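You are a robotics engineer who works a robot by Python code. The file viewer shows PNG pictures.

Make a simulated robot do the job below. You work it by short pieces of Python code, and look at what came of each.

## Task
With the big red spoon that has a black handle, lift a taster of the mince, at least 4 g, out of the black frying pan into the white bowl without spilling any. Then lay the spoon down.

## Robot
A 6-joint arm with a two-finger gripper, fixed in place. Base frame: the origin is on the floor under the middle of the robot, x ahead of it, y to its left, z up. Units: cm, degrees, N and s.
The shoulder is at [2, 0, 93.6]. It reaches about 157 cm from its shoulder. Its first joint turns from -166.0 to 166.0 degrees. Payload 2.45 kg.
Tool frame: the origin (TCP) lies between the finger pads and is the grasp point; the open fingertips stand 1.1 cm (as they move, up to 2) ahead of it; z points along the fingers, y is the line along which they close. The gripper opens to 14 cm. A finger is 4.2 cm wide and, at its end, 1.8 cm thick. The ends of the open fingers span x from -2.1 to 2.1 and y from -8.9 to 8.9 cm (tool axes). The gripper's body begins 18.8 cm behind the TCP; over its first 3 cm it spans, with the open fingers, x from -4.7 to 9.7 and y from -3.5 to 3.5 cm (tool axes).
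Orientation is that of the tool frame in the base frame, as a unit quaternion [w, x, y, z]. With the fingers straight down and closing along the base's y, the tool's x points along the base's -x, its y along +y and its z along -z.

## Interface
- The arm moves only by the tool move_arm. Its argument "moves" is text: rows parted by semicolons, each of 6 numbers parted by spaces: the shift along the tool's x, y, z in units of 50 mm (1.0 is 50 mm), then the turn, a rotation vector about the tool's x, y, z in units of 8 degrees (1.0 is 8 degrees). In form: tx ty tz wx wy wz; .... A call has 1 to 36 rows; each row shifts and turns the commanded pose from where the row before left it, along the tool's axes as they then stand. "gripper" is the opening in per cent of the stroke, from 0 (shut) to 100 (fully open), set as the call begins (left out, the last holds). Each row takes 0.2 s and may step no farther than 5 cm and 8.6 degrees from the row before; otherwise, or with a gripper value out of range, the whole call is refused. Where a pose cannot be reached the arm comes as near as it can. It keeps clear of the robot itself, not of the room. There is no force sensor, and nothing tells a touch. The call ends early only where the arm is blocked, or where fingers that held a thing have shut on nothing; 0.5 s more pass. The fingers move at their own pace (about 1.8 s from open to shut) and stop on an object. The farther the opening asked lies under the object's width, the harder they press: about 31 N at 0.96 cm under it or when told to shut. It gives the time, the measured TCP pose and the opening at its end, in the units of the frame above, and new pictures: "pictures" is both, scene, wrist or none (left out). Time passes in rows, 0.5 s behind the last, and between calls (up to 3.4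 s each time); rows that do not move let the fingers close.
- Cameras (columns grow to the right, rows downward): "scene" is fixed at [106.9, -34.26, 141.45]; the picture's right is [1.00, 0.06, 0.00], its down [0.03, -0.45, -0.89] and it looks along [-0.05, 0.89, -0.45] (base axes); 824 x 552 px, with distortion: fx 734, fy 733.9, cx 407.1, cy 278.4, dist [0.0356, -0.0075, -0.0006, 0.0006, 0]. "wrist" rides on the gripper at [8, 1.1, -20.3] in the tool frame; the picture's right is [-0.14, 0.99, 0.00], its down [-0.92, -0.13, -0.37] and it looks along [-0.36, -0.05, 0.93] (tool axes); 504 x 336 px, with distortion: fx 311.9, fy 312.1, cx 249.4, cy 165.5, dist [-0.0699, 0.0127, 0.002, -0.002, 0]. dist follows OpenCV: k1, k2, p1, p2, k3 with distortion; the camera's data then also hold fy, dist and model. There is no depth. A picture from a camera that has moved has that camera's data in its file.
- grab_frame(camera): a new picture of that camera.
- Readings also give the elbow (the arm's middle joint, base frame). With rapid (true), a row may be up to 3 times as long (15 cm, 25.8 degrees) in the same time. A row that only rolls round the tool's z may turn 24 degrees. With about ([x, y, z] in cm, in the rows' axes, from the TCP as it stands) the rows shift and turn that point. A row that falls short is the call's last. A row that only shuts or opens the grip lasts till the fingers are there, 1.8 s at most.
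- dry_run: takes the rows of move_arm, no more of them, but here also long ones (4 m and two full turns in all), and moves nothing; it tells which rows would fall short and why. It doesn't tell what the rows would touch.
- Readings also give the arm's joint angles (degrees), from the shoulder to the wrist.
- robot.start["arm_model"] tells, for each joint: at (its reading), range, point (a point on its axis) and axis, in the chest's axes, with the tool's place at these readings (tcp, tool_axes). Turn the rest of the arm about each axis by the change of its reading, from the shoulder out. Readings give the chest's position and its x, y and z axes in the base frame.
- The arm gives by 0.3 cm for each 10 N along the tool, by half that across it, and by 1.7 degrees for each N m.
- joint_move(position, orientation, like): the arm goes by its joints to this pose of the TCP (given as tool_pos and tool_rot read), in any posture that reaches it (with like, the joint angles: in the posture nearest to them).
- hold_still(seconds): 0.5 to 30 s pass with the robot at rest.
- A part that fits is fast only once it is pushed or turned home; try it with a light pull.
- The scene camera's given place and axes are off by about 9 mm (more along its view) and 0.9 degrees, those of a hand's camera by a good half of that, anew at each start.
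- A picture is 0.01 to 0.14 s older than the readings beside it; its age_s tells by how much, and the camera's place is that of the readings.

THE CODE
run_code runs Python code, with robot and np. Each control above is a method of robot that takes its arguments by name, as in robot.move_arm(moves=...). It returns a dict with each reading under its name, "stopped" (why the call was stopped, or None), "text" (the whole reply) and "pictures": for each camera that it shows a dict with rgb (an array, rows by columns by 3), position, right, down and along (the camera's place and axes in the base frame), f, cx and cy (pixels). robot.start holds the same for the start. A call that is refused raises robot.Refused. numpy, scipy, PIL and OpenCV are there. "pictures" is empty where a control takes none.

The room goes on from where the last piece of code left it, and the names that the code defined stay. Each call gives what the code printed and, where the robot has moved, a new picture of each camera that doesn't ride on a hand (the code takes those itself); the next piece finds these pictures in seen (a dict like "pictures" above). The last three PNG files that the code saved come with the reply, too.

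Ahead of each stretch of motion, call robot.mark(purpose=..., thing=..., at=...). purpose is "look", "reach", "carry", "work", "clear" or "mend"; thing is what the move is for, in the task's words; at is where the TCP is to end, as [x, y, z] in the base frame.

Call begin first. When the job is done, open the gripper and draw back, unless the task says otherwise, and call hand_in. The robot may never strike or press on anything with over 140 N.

Request:
begin()

```text
The code runs in /workdir/runs/start0.
time: 0.0
tool_pos: [71.83, 33.73, 114.57]
tool_rot: [0.0, -0.001, 1.0, 0.0]
grip_width: 14.03
joint angles: [-25.8, 16.0, 0.0, 92.6, 0.0, 71.3, 25.8]
elbow: [23.38, 10.22, 159.53]
chest position: [0.11, -0.02, 93.68]
chest axes: [[1.0, 0.0, -0.0001], [0.0, 1.0, -0.0001], [0.0001, 0.0001, 1.0]]
at 0 s; pictures: scene
```

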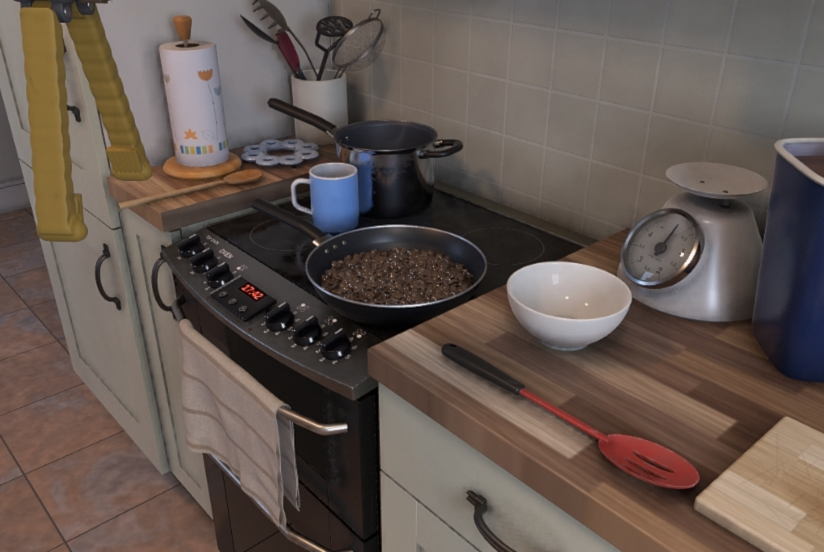

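```python
import pprint
s=robot.start
for k,v in s.items():
    if k!='pictures': print(k, v)
print(s['pictures'].keys())
for c,p in s['pictures'].items():
    print(c,{k:v for k,v in p.items() if k!='rgb'})
from PIL import Image
r=robot.grab_frame(camera='wrist')
print(r.keys())
for c,p in r['pictures'].items():
    print(c,{k:v for k,v in p.items() if k!='rgb'})
    Image.fromarray(p['rgb']).resize((1008,672),Image.LANCZOS).save('w0.png')
W0=r['pictures']['wrist']
S0=s['pictures']['scene']
Image.fromarray(S0['rgb']).resize((1648,1104),Image.LANCZOS).save('s0.png')
```

```text
stopped None
text time: 0.0
tool_pos: [71.83, 33.73, 114.57]
tool_rot: [0.0, -0.001, 1.0, 0.0]
grip_width: 14.03
joint angles: [-25.8, 16.0, 0.0, 92.6, 0.0, 71.3, 25.8]
elbow: [23.38, 10.22, 159.53]
chest position: [0.11, -0.02, 93.68]
chest axes: [[1.0, 0.0, -0.0001], [0.0, 1.0, -0.0001], [0.0001, 0.0001, 1.0]]
time 0.0
tool_pos [71.83, 33.73, 114.57]
tool_rot [0.0, -0.001, 1.0, 0.0]
grip_width 14.03
joint angles [-25.8, 16.0, 0.0, 92.6, 0.0, 71.3, 25.8]
elbow [23.38, 10.22, 159.53]
chest position [0.11, -0.02, 93.68]
chest axes [[1.0, 0.0, -0.0001], [0.0, 1.0, -0.0001], [0.0001, 0.0001, 1.0]]
arm_model {'at': [-25.78, 16.0, 0.0, 92.65, 0.05, 71.34, 25.75], 'range': [[-164.0, 164.0], [-84.0, 118.0], [0.0, 0.0], [2.0, 147.0], [-164.0, 164.0], [-115.0, 115.0], [-172.0, 172.0]], 'point': [[1.99, 0.0, -21.69], [1.99, -0.01, 0.03], [7.2, 2.51, 20.21], [23.52, 10.39, 65.99], [39.92, 18.31, 64.92], [71.83, 33.73, 52.97], [71.83, 33.74, 45.97]], 'axis': [[0.0001, 0.0001, -1.0], [-0.435, 0.9004, 0.0], [0.0, 0.0, 0.0], [-0.435, 0.9004, 0.0], [0.8532, 0.4122, -0.3196], [-0.4347, 0.9006, 0.0008], [0.0, 0.0009, -1.0]], 'slides': [False, False, False, False, False, False, False], 'tcp': [71.83, 33.76, 20.97],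 'tool_axes': [[-1.0, -0.0003, 0.0], [-0.0003, 1.0, 0.0009], [0.0, 0.0009, -1.0]]}
dict_keys(['scene', 'wrist'])
scene {'position': array([106.9 , -34.26, 141.45]), 'right': array([0.9983, 0.059 , 0.    ]), 'down': array([ 0.0267, -0.4512, -0.892 ]), 'along': array([-0.0526,  0.8904, -0.452 ]), 'f': 734.0, 'cx': 407.1, 'cy': 278.4, 'fy': 733.9, 'dist': array([ 0.0356, -0.0075, -0.0006,  0.0006,  0.    ]), 'model': 'radial', 'age_s': 0.031}
wrist {'position': array([ 63.77,  34.83, 134.92]), 'right': array([0.1366, 0.9906, 0.0015]), 'down': array([ 0.9207, -0.1275,  0.3688]), 'along': array([ 0.3655, -0.0489, -0.9295]), 'f': 311.9, 'cx': 249.4, 'cy': 165.5, 'fy': 312.1, 'dist': array([-0.0699,  0.0127,  0.002 , -0.002 ,  0.    ]), 'model': 'radial', 'age_s': 0.046}
dict_keys(['stopped', 'text', 'taken', 'pictures'])
wrist {'position': array([ 63.77,  34.83, 134.92]), 'right': array([0.1366, 0.9906, 0.0015]), 'down': array([ 0.9207, -0.1275,  0.3688]), 'along': array([ 0.3655, -0.0489, -0.9295]), 'f': 311.9, 'cx': 249.4, 'cy': 165.5, 'fy': 312.1, 'dist': array([-0.0699,  0.0127,  0.002 , -0.002 ,  0.    ]), 'model': 'radial', 'age_s': 0.046}
at 0 s; pictures: w0.png, s0.png
```

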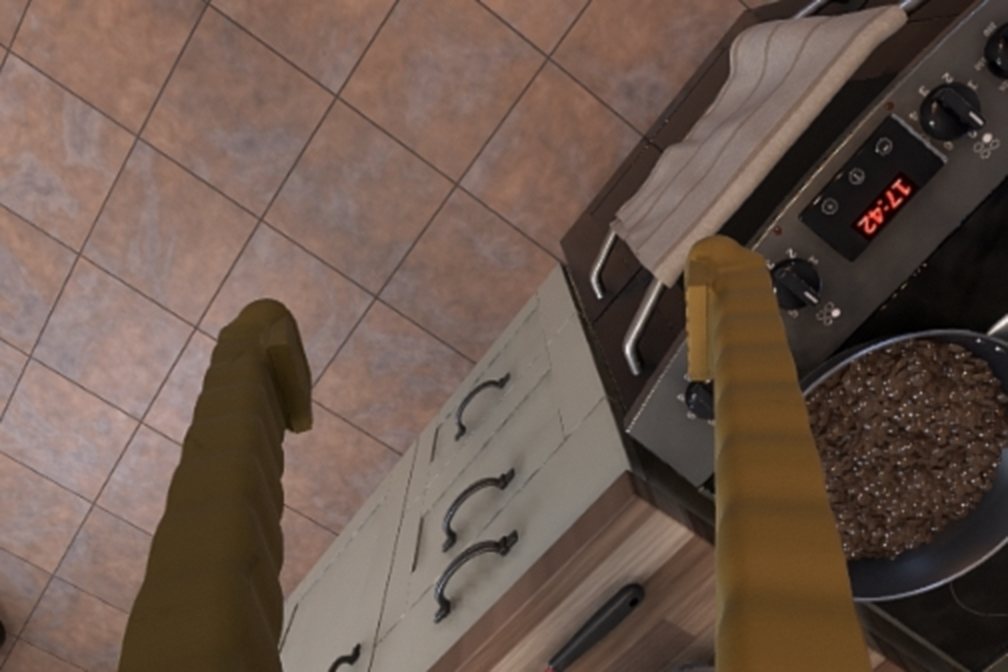

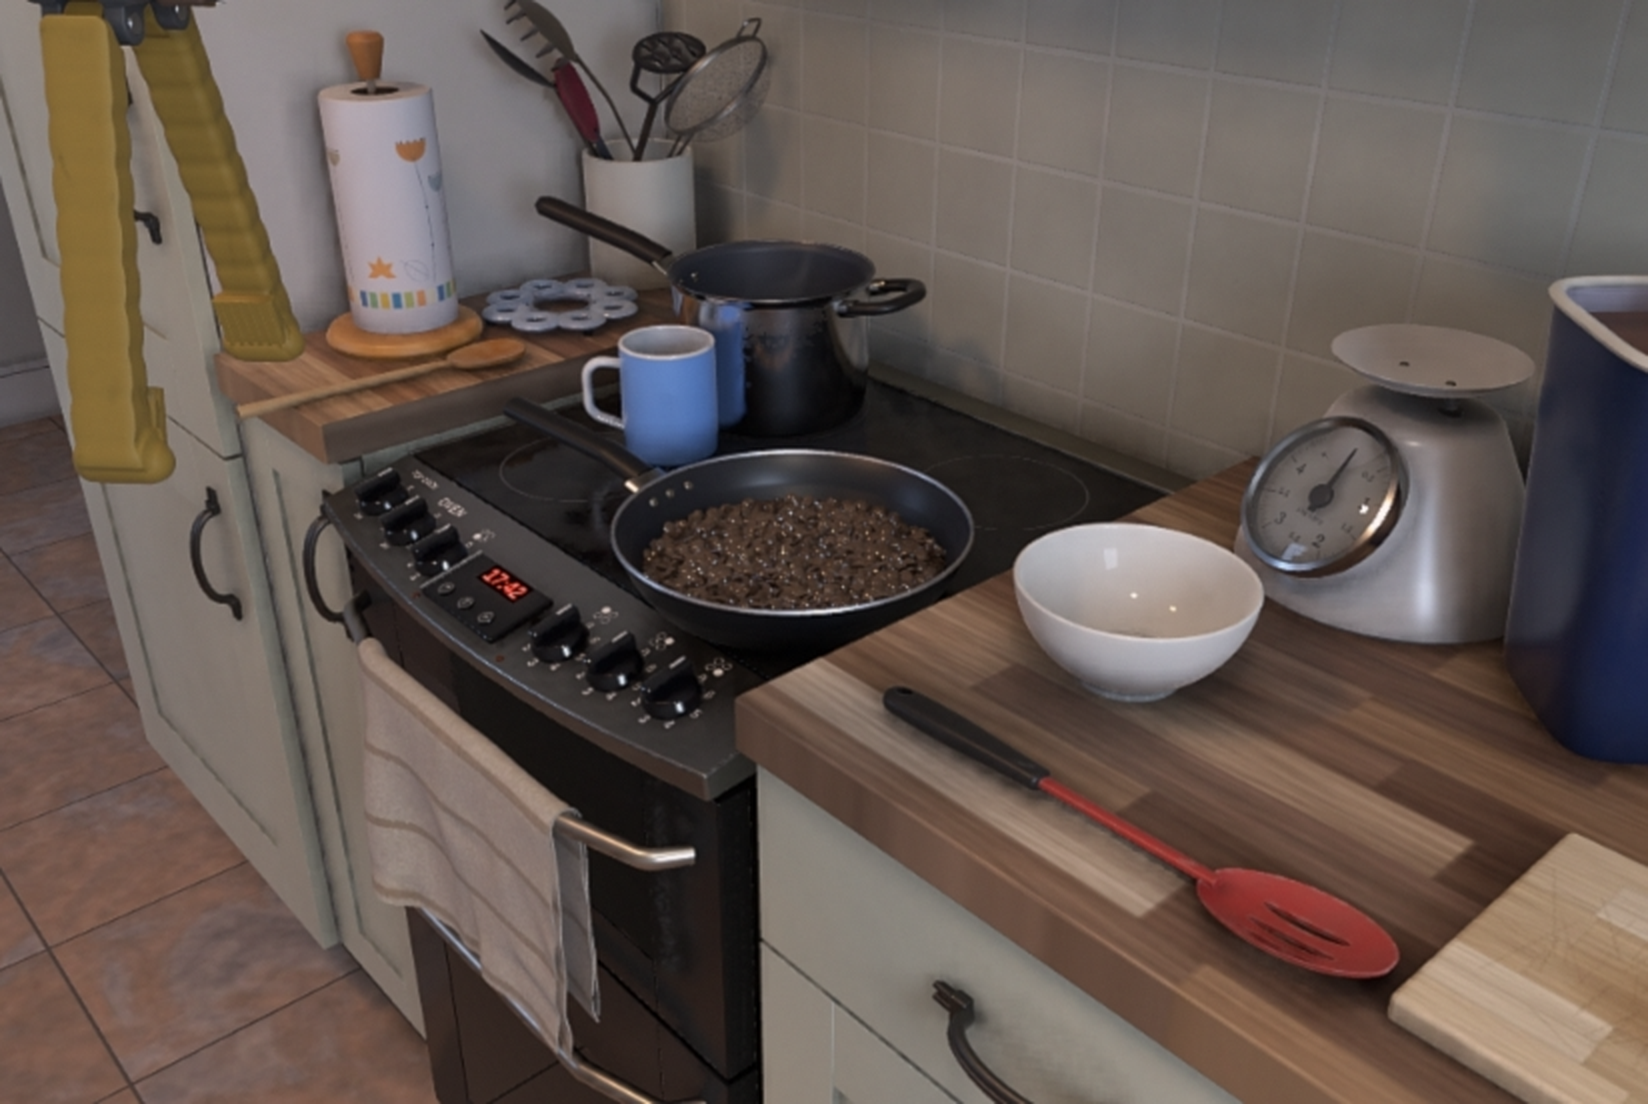

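```python
import cv2
from scipy.spatial.transform import Rotation as R
from PIL import ImageDraw
def K(p): return np.array([[p['f'],0,p['cx']],[0,p['fy'],p['cy']],[0,0,1.]])
def CR(p): return np.array([p['right'],p['down'],p['along']]).T
def ray(p,u,v):
    n=cv2.undistortPoints(np.array([[[u,v]]],float),K(p),np.array(p['dist']))[0,0]
    d=CR(p)@np.array([n[0],n[1],1]); return np.array(p['position'],float),d/np.linalg.norm(d)
def onz(p,u,v,z):
    o,d=ray(p,u,v); return o+d*(z-o[2])/d[2]
def proj(p,X):
    X=np.atleast_2d(np.array(X,float)); c=(X-p['position'])@CR(p)
    uv,_=cv2.projectPoints(c,np.zeros(3),np.zeros(3),K(p),np.array(p['dist'])); return uv[:,0]
def tri(*obs):
    A=np.zeros((3,3));b=np.zeros(3);rs=[]
    for p,u,v in obs:
        o,d=ray(p,u,v);M=np.eye(3)-np.outer(d,d);A+=M;b+=M@o;rs.append((o,M))
    X=np.linalg.solve(A,b); return X,[round(float(np.linalg.norm(M@(X-o))),2) for o,M in rs]
def crop(p,box,sc,name,pts=None,gamma=1.0,grid=None):
    a=p['rgb']
    if gamma!=1: a=(255*(a/255.)**gamma).astype(np.uint8)
    im=Image.fromarray(a).crop(box); im=im.resize((im.width*sc,im.height*sc),Image.BICUBIC)
    d=ImageDraw.Draw(im)
    if grid:
        for x in range((box[0]//grid+1)*grid,box[2],grid):
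            X=(x-box[0]+.5)*sc; d.line([(X,0),(X,8)],fill='yellow'); d.text((X+2,8),str(x),fill='yellow')
        for y in range((box[1]//grid+1)*grid,box[3],grid):
            Y=(y-box[1]+.5)*sc; d.line([(0,Y),(8,Y)],fill='yellow'); d.text((10,Y-4),str(y),fill='yellow')
    if pts is not None:
        for u,v in pts:
            x=(u-box[0]+.5)*sc;y=(v-box[1]+.5)*sc; d.ellipse([x-1.5,y-1.5,x+1.5,y+1.5],fill='lime')
    im.save(name)
np.set_printoptions(precision=2,suppress=True)
crop(S0,(420,320,720,510),5,'a.png',grid=20)
crop(W0,(250,150,504,336),5,'b.png',grid=20,gamma=0.7)
crop(S0,(240,180,520,410),5,'c.png',grid=20,gamma=0.7)
```

```text
at 0 s; pictures: a.png, b.png, c.png
```

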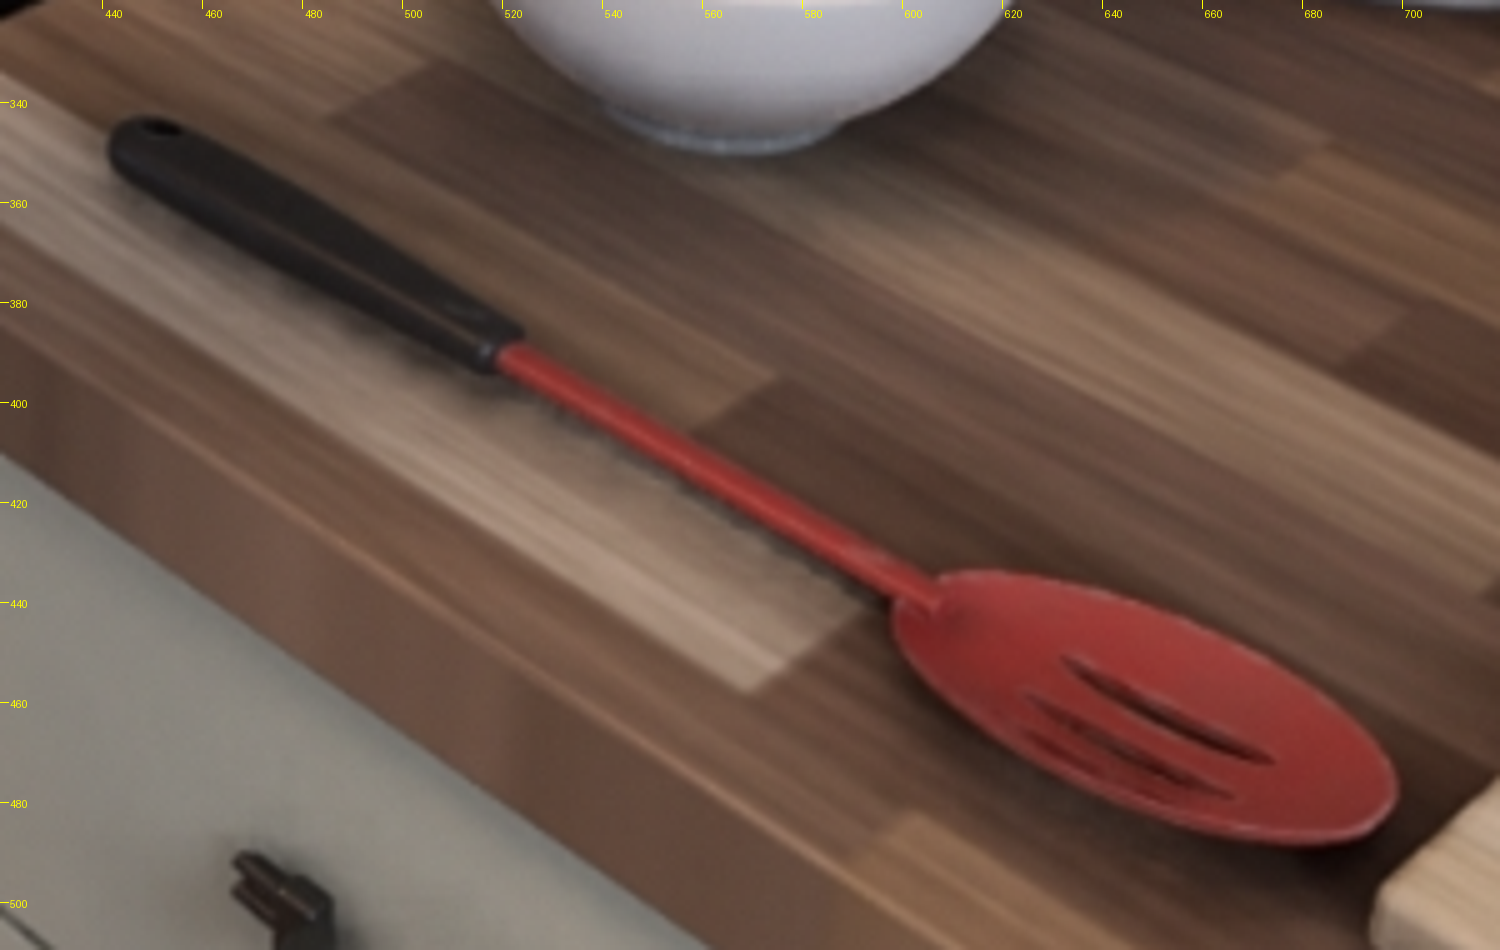

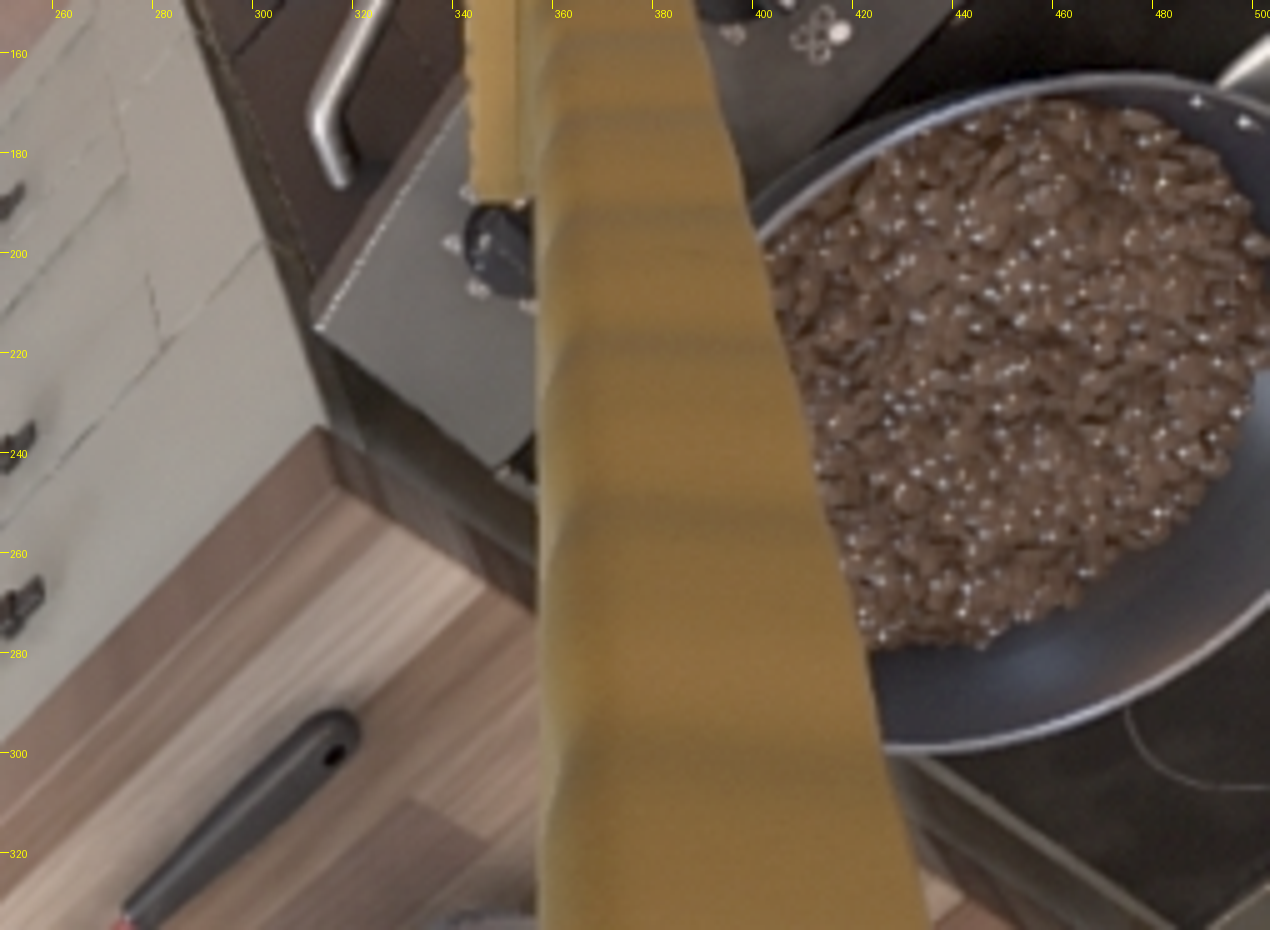

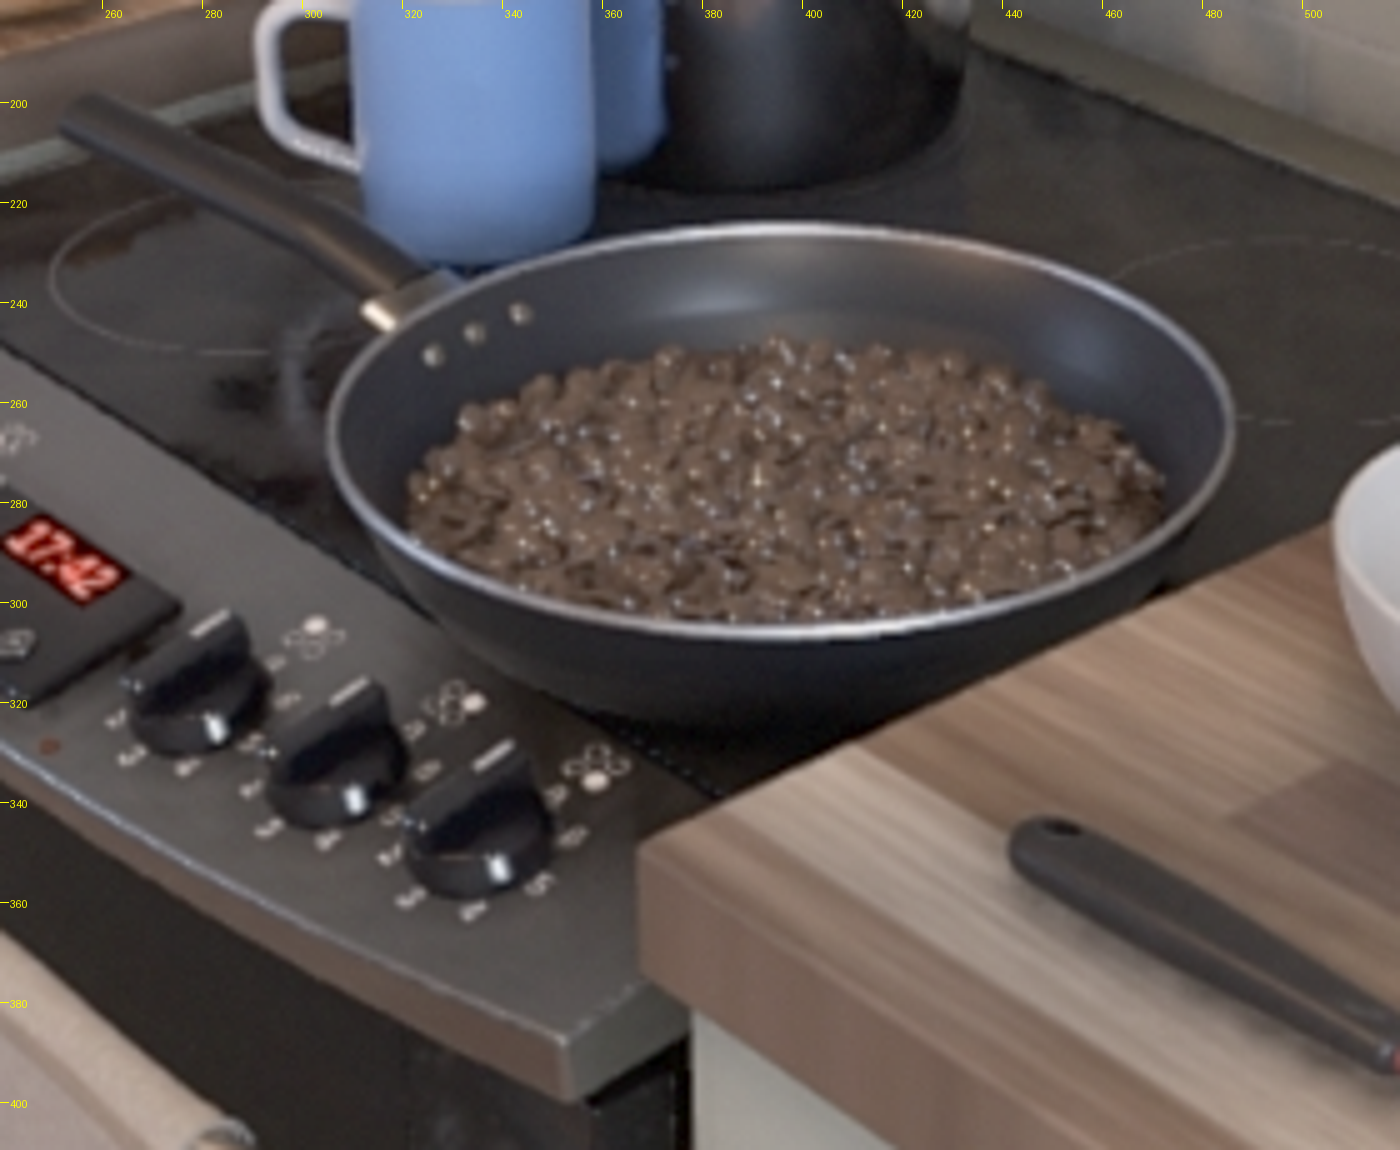

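```python
def px(box,sc,x,y): return (box[0]+x/sc-.5, box[1]+y/sc-.5)
A=lambda x,y:px((420,320),5,x,y); B=lambda x,y:px((250,150),5,x,y); C=lambda x,y:px((240,180),5,x,y)
M0={'hole':(A(163,127),B(335,754)),
'neck':(A(510,350),B(127,918)),
'corner top':(C(640,848),B(337,487)),
'corner bot':(C(641,975),B(318,426)),
'plank':(A(440,58),B(411,798)),
'plank2':(C(850,745),B(487,586)),
'stovecorner':(C(566,1043),B(318,328)),
'rivet1':(C(433,355),B(1197,101)),
'rivet2':(C(475,332),B(1245,122)),
'dot':(C(316,625),B(840,33)),
'rail':((346,428),B(342,185)),
}
for k,(a,b) in M0.items(): print(k,*tri((S0,*a),(W0,*b)))
```

```text
hole [107.49  41.18  93.72] [0.65, 0.65]
neck [115.17  33.07  93.24] [0.7, 0.7]
corner top [97.07 42.02 92.29] [0.6, 0.6]
corner bot [97.06 42.02 88.61] [0.51, 0.51]
plank [113.58  44.84  92.34] [2.1, 2.1]
plank2 [102.    47.    92.38] [0.65, 0.65]
stovecorner [94.88 42.74 85.86] [0.63, 0.63]
rivet1 [87.25 70.28 92.13] [0.94, 0.94]
rivet2 [88.29 72.15 92.06] [0.99, 0.99]
dot [85.1  60.52 87.88] [0.77, 0.77]
rail [93.4  45.38 77.41] [0.53, 0.53]
at 0 s; pictures: none, as the robot has not moved
```

```python
from scipy.optimize import least_squares
pan_s=[C(*q) for q in [(330,430),(350,370),(420,315),(520,268),(640,240),(790,228),(950,240),(1080,280),(1180,340),(1230,420),(1200,500),(1100,572),(950,618),(780,632),(620,618),(480,580),(380,520)]]
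pan_w=[B(*q) for q in [(765,230),(860,158),(980,100),(1100,78),(1200,87),(1260,105),(890,748),(1000,738),(1120,698),(1220,635),(1265,600)]]
def circ_res(c,r,obs):
    out=[]
    for p,pts in obs:
        th=np.linspace(0,2*np.pi,721); P=proj(p,np.c_[c[0]+r*np.cos(th),c[1]+r*np.sin(th),np.full_like(th,c[2])])
        for q in pts:
            i=np.argmin(((P[:-1]-q)**2).sum(1)); t=P[i+1]-P[i]; t/=np.linalg.norm(t); d=q-P[i]; out.append(t[0]*d[1]-t[1]*d[0])
    return np.array(out)
f=least_squares(lambda x:circ_res(x[:3],x[3],[(S0,pan_s),(W0,pan_w)]),[100,65,93,13]);print('pan',f.x,f.fun)
bowl_s=[(507,285),(520,269),(560,261.5),(600,268),(625,284),(631,298),(615,314),(580,319),(540,313),(515,300)]
for z in (98,99,100):
    f=least_squares(lambda x:circ_res([x[0],x[1],z],x[2],[(S0,bowl_s)]),[120,50,7]);print('bowl',z,f.x)
print('bowl foot',onz(S0,*A(740,155),92),onz(S0,*A(610,110),92),onz(S0,*A(840,125),92))
for n,q in dict(tip=(1385,815),root=(915,590),left=(1170,620),right=(1080,790)).items(): print(n,onz(S0,*A(*q),93.5))
print('mug',onz(S0,335,232,88.5),'scale',onz(S0,715,322,92),onz(S0,620,275,92),'tin',onz(S0,800,381,92),'board',onz(S0,696,510,92))
```

```text
pan [98.54 66.17 92.81 13.56] [-3.52 -0.37  0.77  2.54  3.42  4.33  5.26  4.89  5.05  5.36  2.54  0.68
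 -0.41 -1.66 -2.86 -3.96 -5.38  6.73  5.23  3.79  1.29 -1.62 -3.34 -1.85
 -4.19 -6.04 -7.93 -8.13]
bowl 98 [122.45  49.73   7.75]
bowl 99 [122.09  47.79   7.57]
bowl 100 [121.73  45.86   7.39]
bowl foot [122.27  44.48  92.  ] [119.27  46.42  92.  ] [124.97  46.05  92.  ]
tip [130.6   19.92  93.5 ]
root [123.1   25.88  93.5 ]
left [127.98  25.28  93.5 ]
right [125.13  20.21  93.5 ]
mug [86.52 87.95 88.5 ] scale [142.65  52.77  92.  ] [132.94  66.15  92.  ] tin [148.12  39.55  92.  ] board [130.24  17.96  92.  ]
at 0 s; pictures: none, as the robot has not moved
```

```python
from scipy.spatial.transform import Slerp
def Rt(yaw,tilt=0):
    y,t=np.radians([yaw,tilt]); s=np.array([np.cos(y),np.sin(y),0]); e=np.array([0,0,1.])
    z=s*np.sin(t)-e*np.cos(t); x=-s*np.cos(t)-e*np.sin(t)
    return R.from_matrix(np.c_[x,np.cross(z,x),z])
def q2R(q): return R.from_quat([q[1],q[2],q[3],q[0]])
cmd=[np.array(s['tool_pos']),q2R(s['tool_rot'])]
def rows_for(poses):
    p,r=cmd; out=[]
    for P,Q in poses:
        t=r.inv().apply(np.array(P)-p)/5; w=np.degrees((r.inv()*Q).as_rotvec())/8
        assert np.linalg.norm(t)<=1.0 and np.linalg.norm(w)<=1.07,(t,w)
        out.append(' '.join('%.5f'%v for v in [*t,*w])); p,r=np.array(P),Q
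    return '; '.join(out)
def ease(n,a=0.25):
    t=(np.arange(n)+.5)/n; v=np.minimum(1,np.minimum(t,1-t)/a); return np.cumsum(v)/v.sum()
def line(P,Q,n,frm=None):
    p,r=frm or cmd; sl=Slerp([0,1],R.concatenate([r,Q]))
    return [(p+(np.array(P)-p)*u,sl(min(u,1))) for u in ease(n)]
LOG=[]
def run(poses,gripper=None,pictures='both'):
    kw={} if gripper is None else {'gripper':gripper}
    r=robot.move_arm(moves=rows_for(poses),pictures=pictures,**kw)
    cmd[0],cmd[1]=np.array(poses[-1][0],float),poses[-1][1]
    print('t',r['time'],'stopped',r['stopped'],'pos',r['tool_pos'],'err',np.array(r['tool_pos'])-cmd[0],'rot err',np.degrees((cmd[1].inv()*q2R(r['tool_rot'])).as_rotvec()),'grip',r['grip_width'],'j',r['joint angles'])
    LOG.append(r); return r
robot.mark(purpose='reach',thing='big red spoon with a black handle',at=[111.5,37,94])
r=run(line([93,40,114],Rt(-18),8),gripper=42)
W1=r['pictures']['wrist'];S1=r['pictures']['scene']
crop(W1,(0,0,504,336),3,'w.png',grid=20,gamma=0.8)
```

```text
t 2.0 stopped None pos [93.12, 39.83, 113.87] err [ 0.12 -0.17 -0.13] rot err [ 0.15  0.21 -0.05] grip 5.93 j [-23.6, 35.3, 0.0, 61.8, 0.1, 83.2, 41.6]
at 2 s; pictures: scene, w.png
```

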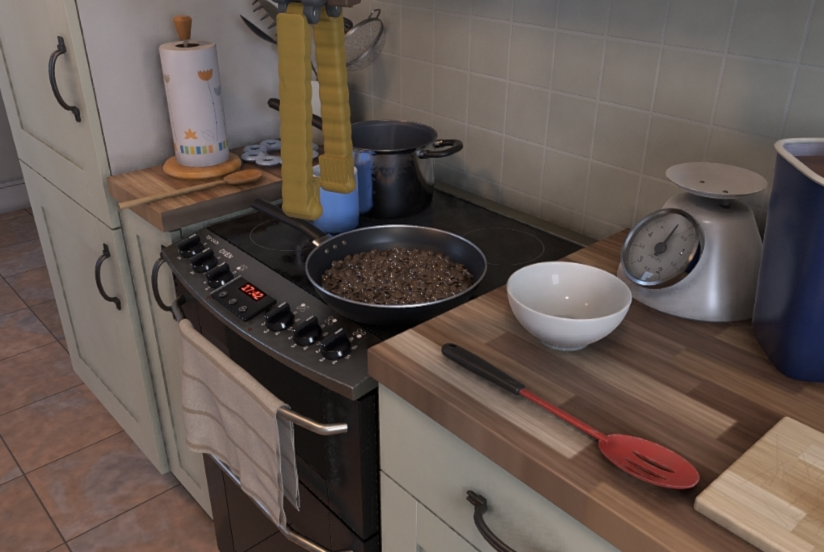

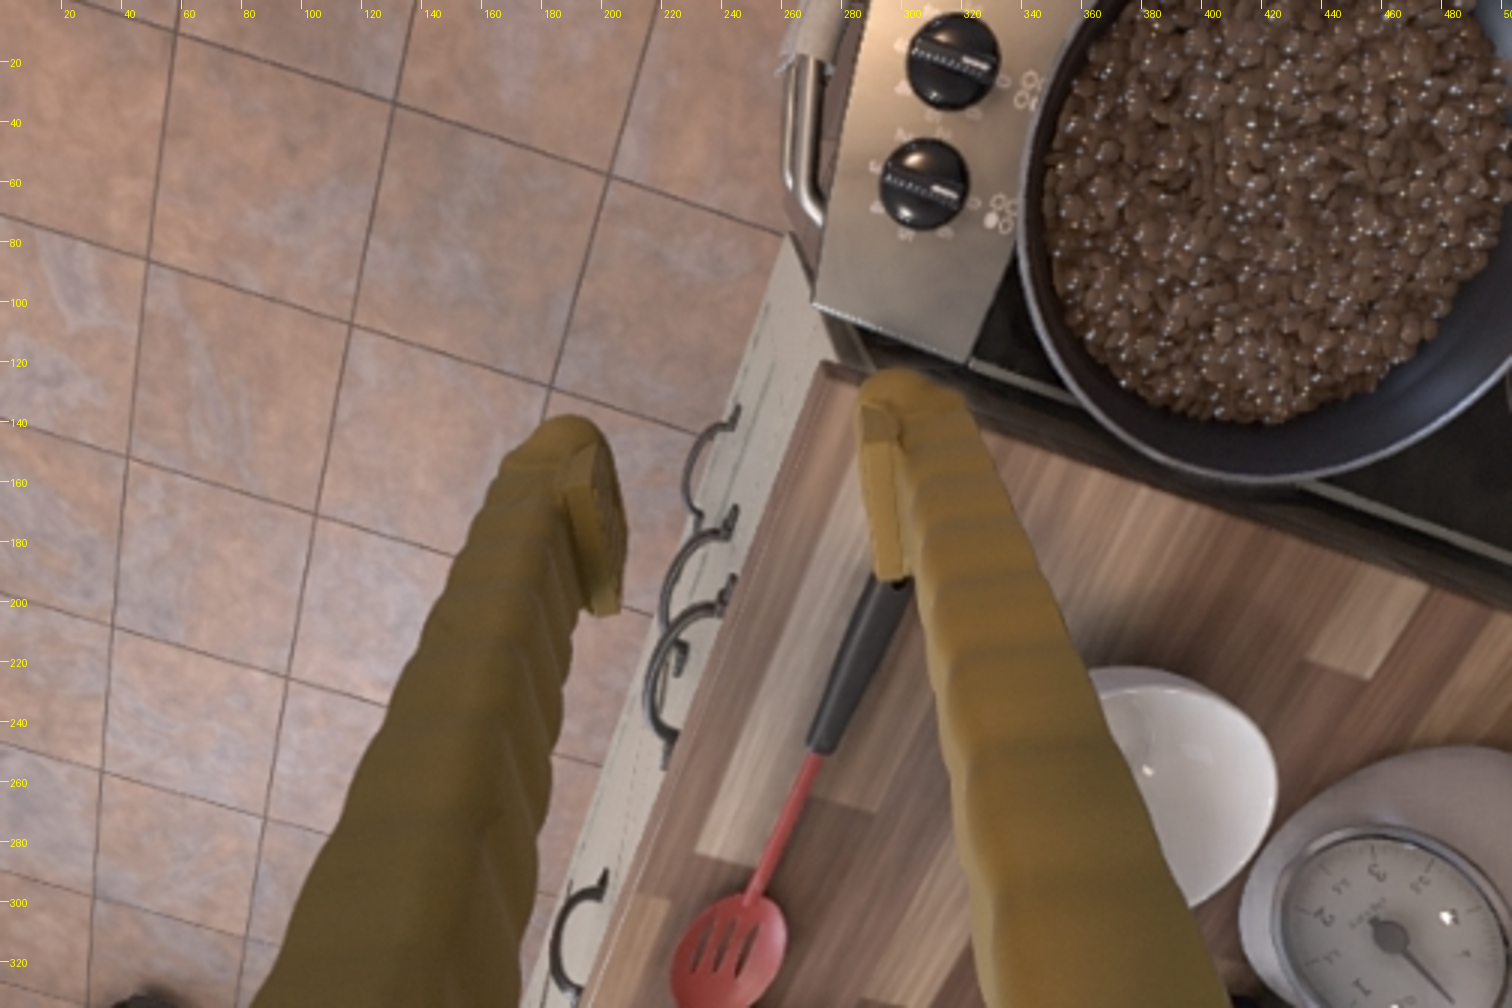

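```python
D=lambda x,y:px((0,0),3,x,y)
print('neck',tri((S0,*A(510,350)),(W0,*B(127,918)),(W1,*D(817,755))),tri((W0,*B(127,918)),(W1,*D(817,755))))
print('root',tri((S0,*A(938,603)),(W1,*D(750,901))))
print('plank',tri((S0,*A(750,695)),(W1,*D(696,853))),tri((S0,*A(782,375)),(W1,*D(874,813))))
print('stove',tri((S0,*C(566,1043)),(W0,*B(318,328)),(W1,*D(812,304))),tri((W0,*B(318,328)),(W1,*D(812,304))))
print({k:v for k,v in W1.items() if k!='rgb'})
g=robot.grab_frame(camera='wrist');W1b=g['pictures']['wrist'];print({k:v for k,v in W1b.items() if k!='rgb'}, g['text'])
crop(S1,(260,120,380,240),8,'a.png',grid=10)
crop(S0,(20,120,170,250),8,'b.png',grid=10)
```

```text
neck (array([115.14,  33.09,  93.21]), [0.73, 0.67, 0.08]) (array([116.21,  32.71,  91.55]), [0.01, 0.01])
root (array([123.19,  25.48,  93.21]), [0.4, 0.4])
plank (array([119.4 ,  23.82,  92.14]), [0.32, 0.32]) (array([121.36,  34.21,  92.31]), [0.53, 0.53])
stove (array([94.78, 42.67, 85.92]), [0.71, 0.55, 0.16]) (array([94.83, 42.56, 84.89]), [0.02, 0.02])
{'position': array([ 85.85,  43.36, 134.23]), 'right': array([ 0.44,  0.9 , -0.  ]), 'down': array([ 0.84, -0.41,  0.37]), 'along': array([ 0.33, -0.16, -0.93]), 'f': 311.9, 'cx': 249.4, 'cy': 165.5, 'fy': 312.1, 'dist': array([-0.07,  0.01,  0.  , -0.  ,  0.  ]), 'model': 'radial', 'age_s': 0.014}
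{'position': array([ 85.85,  43.36, 134.23]), 'right': array([ 0.44,  0.9 , -0.  ]), 'down': array([ 0.84, -0.41,  0.37]), 'along': array([ 0.33, -0.16, -0.93]), 'f': 311.9, 'cx': 249.4, 'cy': 165.5, 'fy': 312.1, 'dist': array([-0.07,  0.01,  0.  , -0.  ,  0.  ]), 'model': 'radial', 'age_s': 0.014} taken
at 2 s; pictures: a.png, b.png
```

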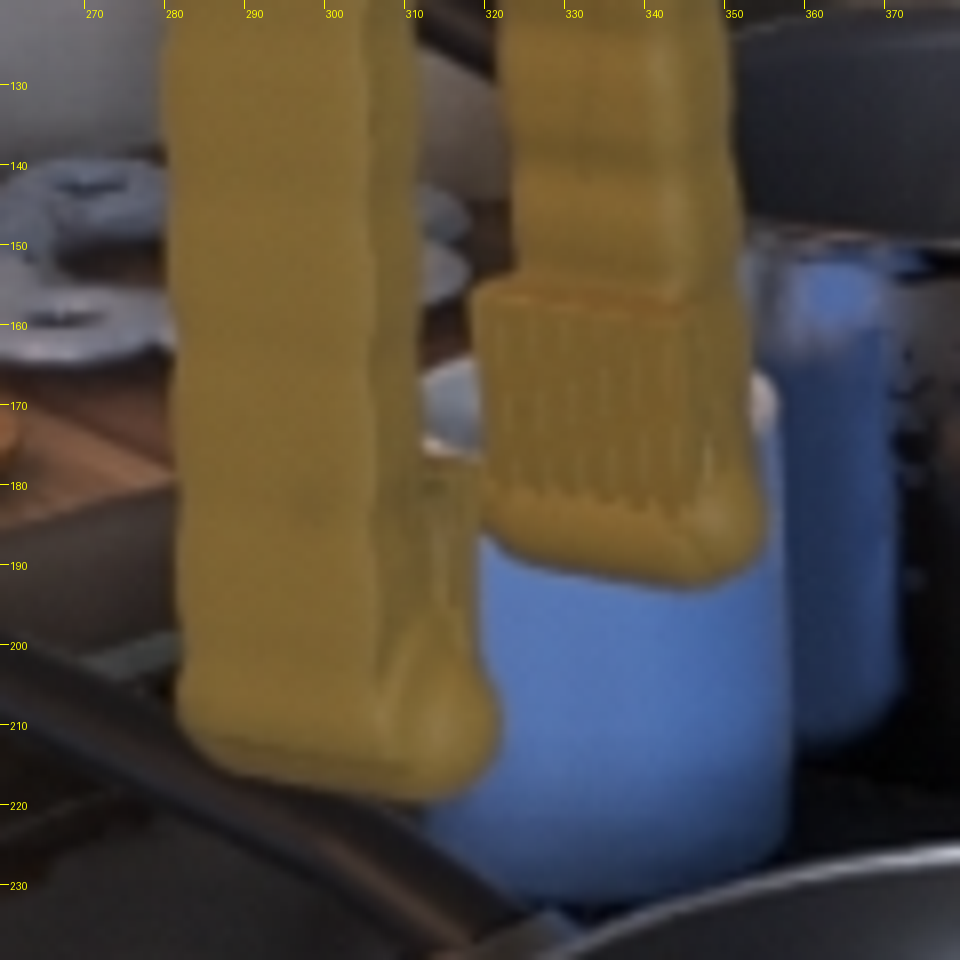

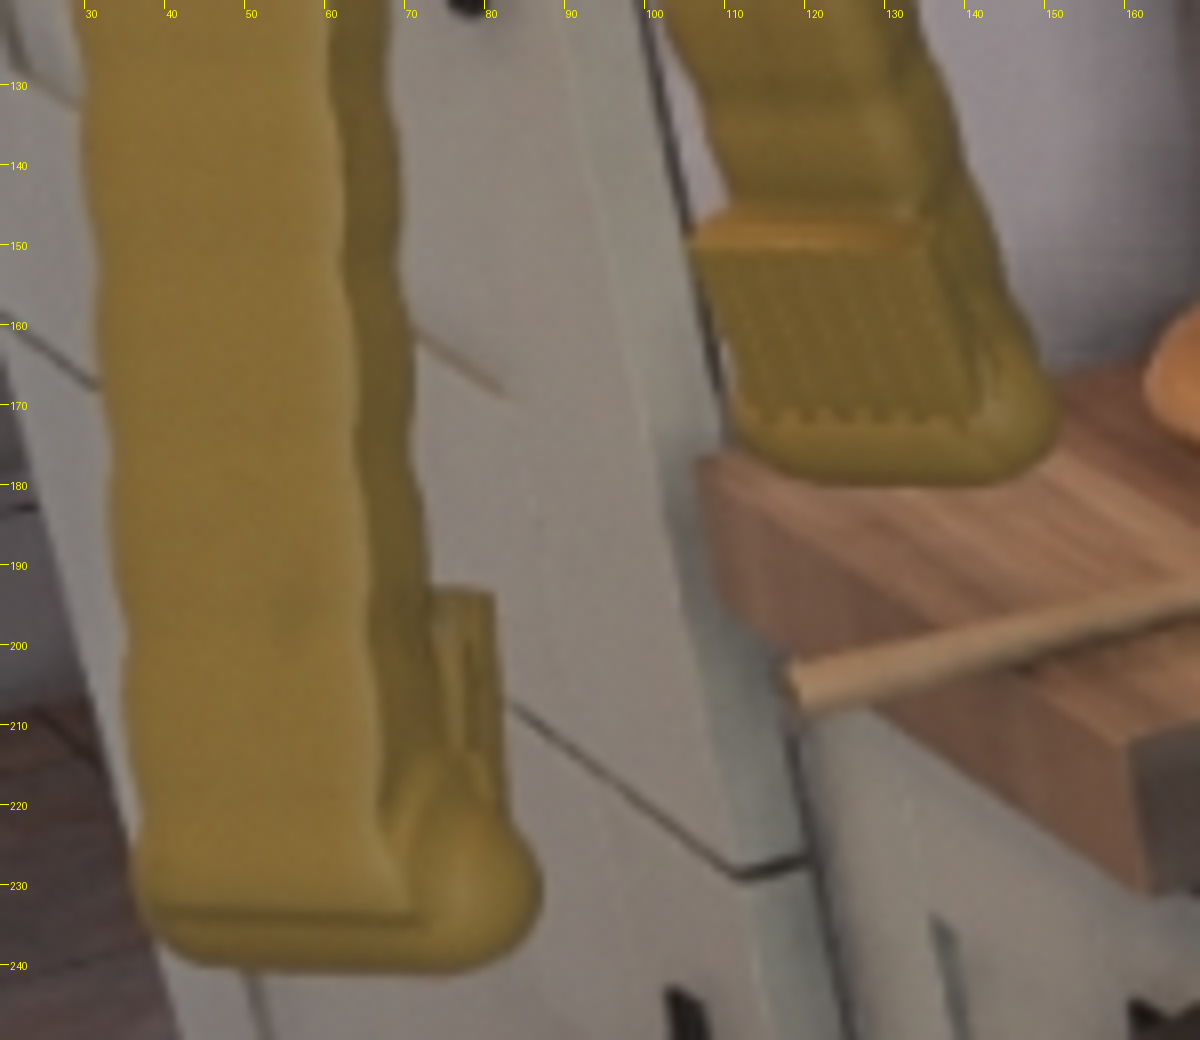

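```python
r=run(line([112,36.6,104],Rt(-45),9))
W2=r['pictures']['wrist'];S2=r['pictures']['scene']
crop(W2,(0,0,504,336),3,'w.png',grid=20,gamma=0.8)
```

```text
t 4.3 stopped None pos [111.97, 36.53, 103.75] err [-0.03 -0.07 -0.25] rot err [-0.47  0.07 -0.08] grip 5.93 j [-18.3, 56.6, 0.0, 30.2, 0.2, 92.9, 63.2]
at 4 s; pictures: scene, w.png
```

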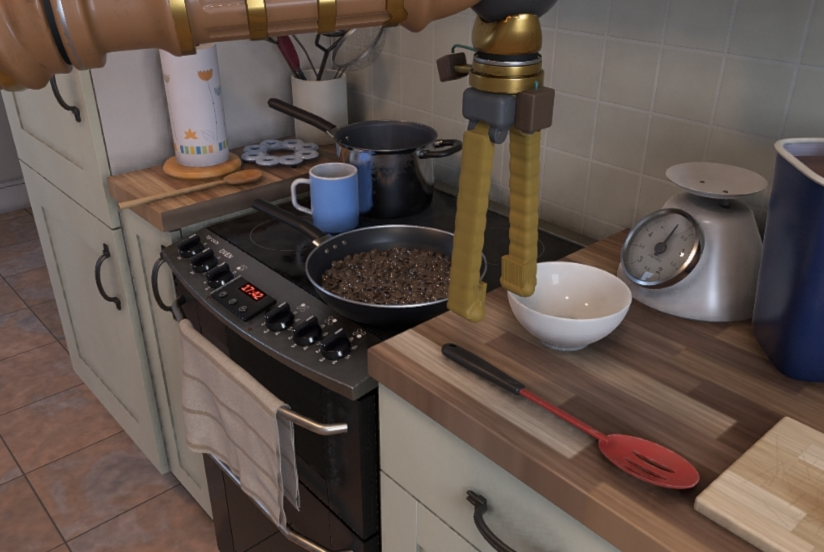

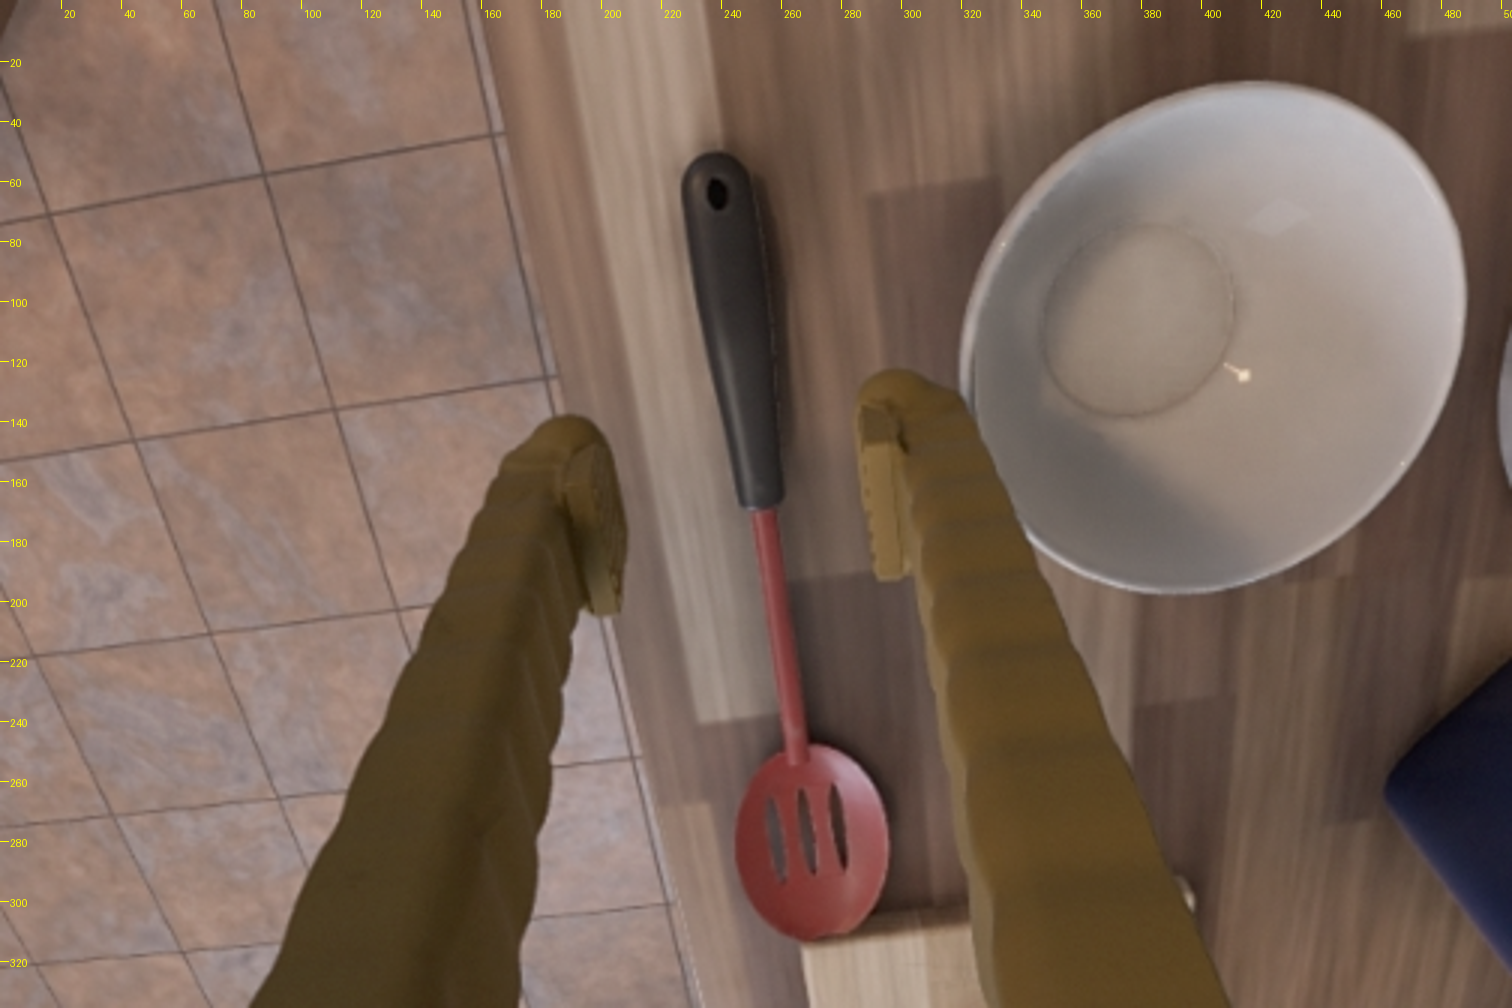

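```python
from scipy import ndimage as ndi
def avg(cam,n=6):
    ps=[robot.grab_frame(camera=cam)['pictures'][cam] for _ in range(n)]
    p=dict(ps[-1]); p['rgb']=np.round(np.mean([q['rgb'] for q in ps],0)).astype(np.uint8); return p
W2a=avg('wrist');S2a=avg('scene')
print(W2['position'],W2a['position'],np.abs(W2a['rgb'].astype(int)-W2['rgb']).mean())
def rect(p,z,x0,x1,y0,y1,res):
    xs=np.arange(x0,x1,res);ys=np.arange(y1,y0,-res);X,Y=np.meshgrid(xs,ys)
    P=np.c_[X.ravel(),Y.ravel(),np.full(X.size,z)]
    uv=fproj(p,P).reshape(*X.shape,2).astype(np.float32)
    return cv2.remap(p['rgb'],uv[...,0],uv[...,1],cv2.INTER_CUBIC)
def fproj(p,X):
    c=(np.atleast_2d(X)-p['position'])@CR(p); x=c[:,0]/c[:,2];y=c[:,1]/c[:,2];k1,k2,p1,p2,_=p['dist'];r2=x*x+y*y;m=1+k1*r2+k2*r2*r2
    return np.c_[p['f']*(x*m+2*p1*x*y+p2*(r2+2*x*x))+p['cx'],p['fy']*(y*m+p1*(r2+2*y*y)+2*p2*x*y)+p['cy']]
proj=lambda p,X:fproj(p,np.array(X,float))
ims=[rect(p,91.5,95,145,10,70,0.1) for p in (S0,W0,W1,W2a)]
Image.fromarray(np.vstack([np.hstack(ims[:2]),np.hstack(ims[2:])])).save('a.png')
T0=[px((0,0),2,*q) for q in [(337,96),(137,138),(262,219),(79,252),(197,328),(456,184),(376,297),(548,58),(31,358)]]
T1=[D(*q) for q in [(176,33),(394,103),(610,176),(149,261),(352,324),(551,387),(128,457),(316,516),(113,628),(287,677),(101,771),(266,819),(91,899)]]
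T2=[D(*q) for q in [(265,175),(50,215),(494,135),(335,409),(135,440),(547,377),(212,633),(36,655),(113,815),(280,795),(634,758),(177,958),(669,904)]]
for p,T in ((W0,T0),(W1,T1),(W2,T2)):
    P=np.array([onz(p,*q,0) for q in T]); print(R.from_euler('z',45,degrees=True).apply(P)[:,:2].round(1).tolist())
crop(S2a,(430,230,560,340),8,'b.png',grid=10)
```

```text
[106.91  42.94 124.14] [106.91  42.94 124.14] 8.886442192617787
[[41.6, 44.2], [74.0, 14.1], [73.2, 44.6], [105.0, 14.1], [105.1, 44.8], [41.5, 74.2], [73.2, 74.5], [9.9, 74.2], [137.4, 14.9]]
[[41.8, 14.3], [41.5, 44.5], [41.4, 74.9], [73.5, 14.7], [73.1, 44.9], [72.9, 75.0], [105.0, 14.8], [105.1, 45.0], [137.0, 15.1], [136.4, 45.0], [168.3, 15.1], [168.3, 45.6], [200.8, 15.0]]
[[41.0, 44.4], [41.2, 14.0], [40.8, 74.7], [72.6, 44.6], [72.8, 14.4], [72.3, 74.9], [104.4, 14.9], [104.5, -15.4], [136.1, -15.3], [135.4, 15.4], [135.5, 75.4], [169.2, -16.7], [166.8, 75.8]]
at 4 s; pictures: a.png, b.png
```

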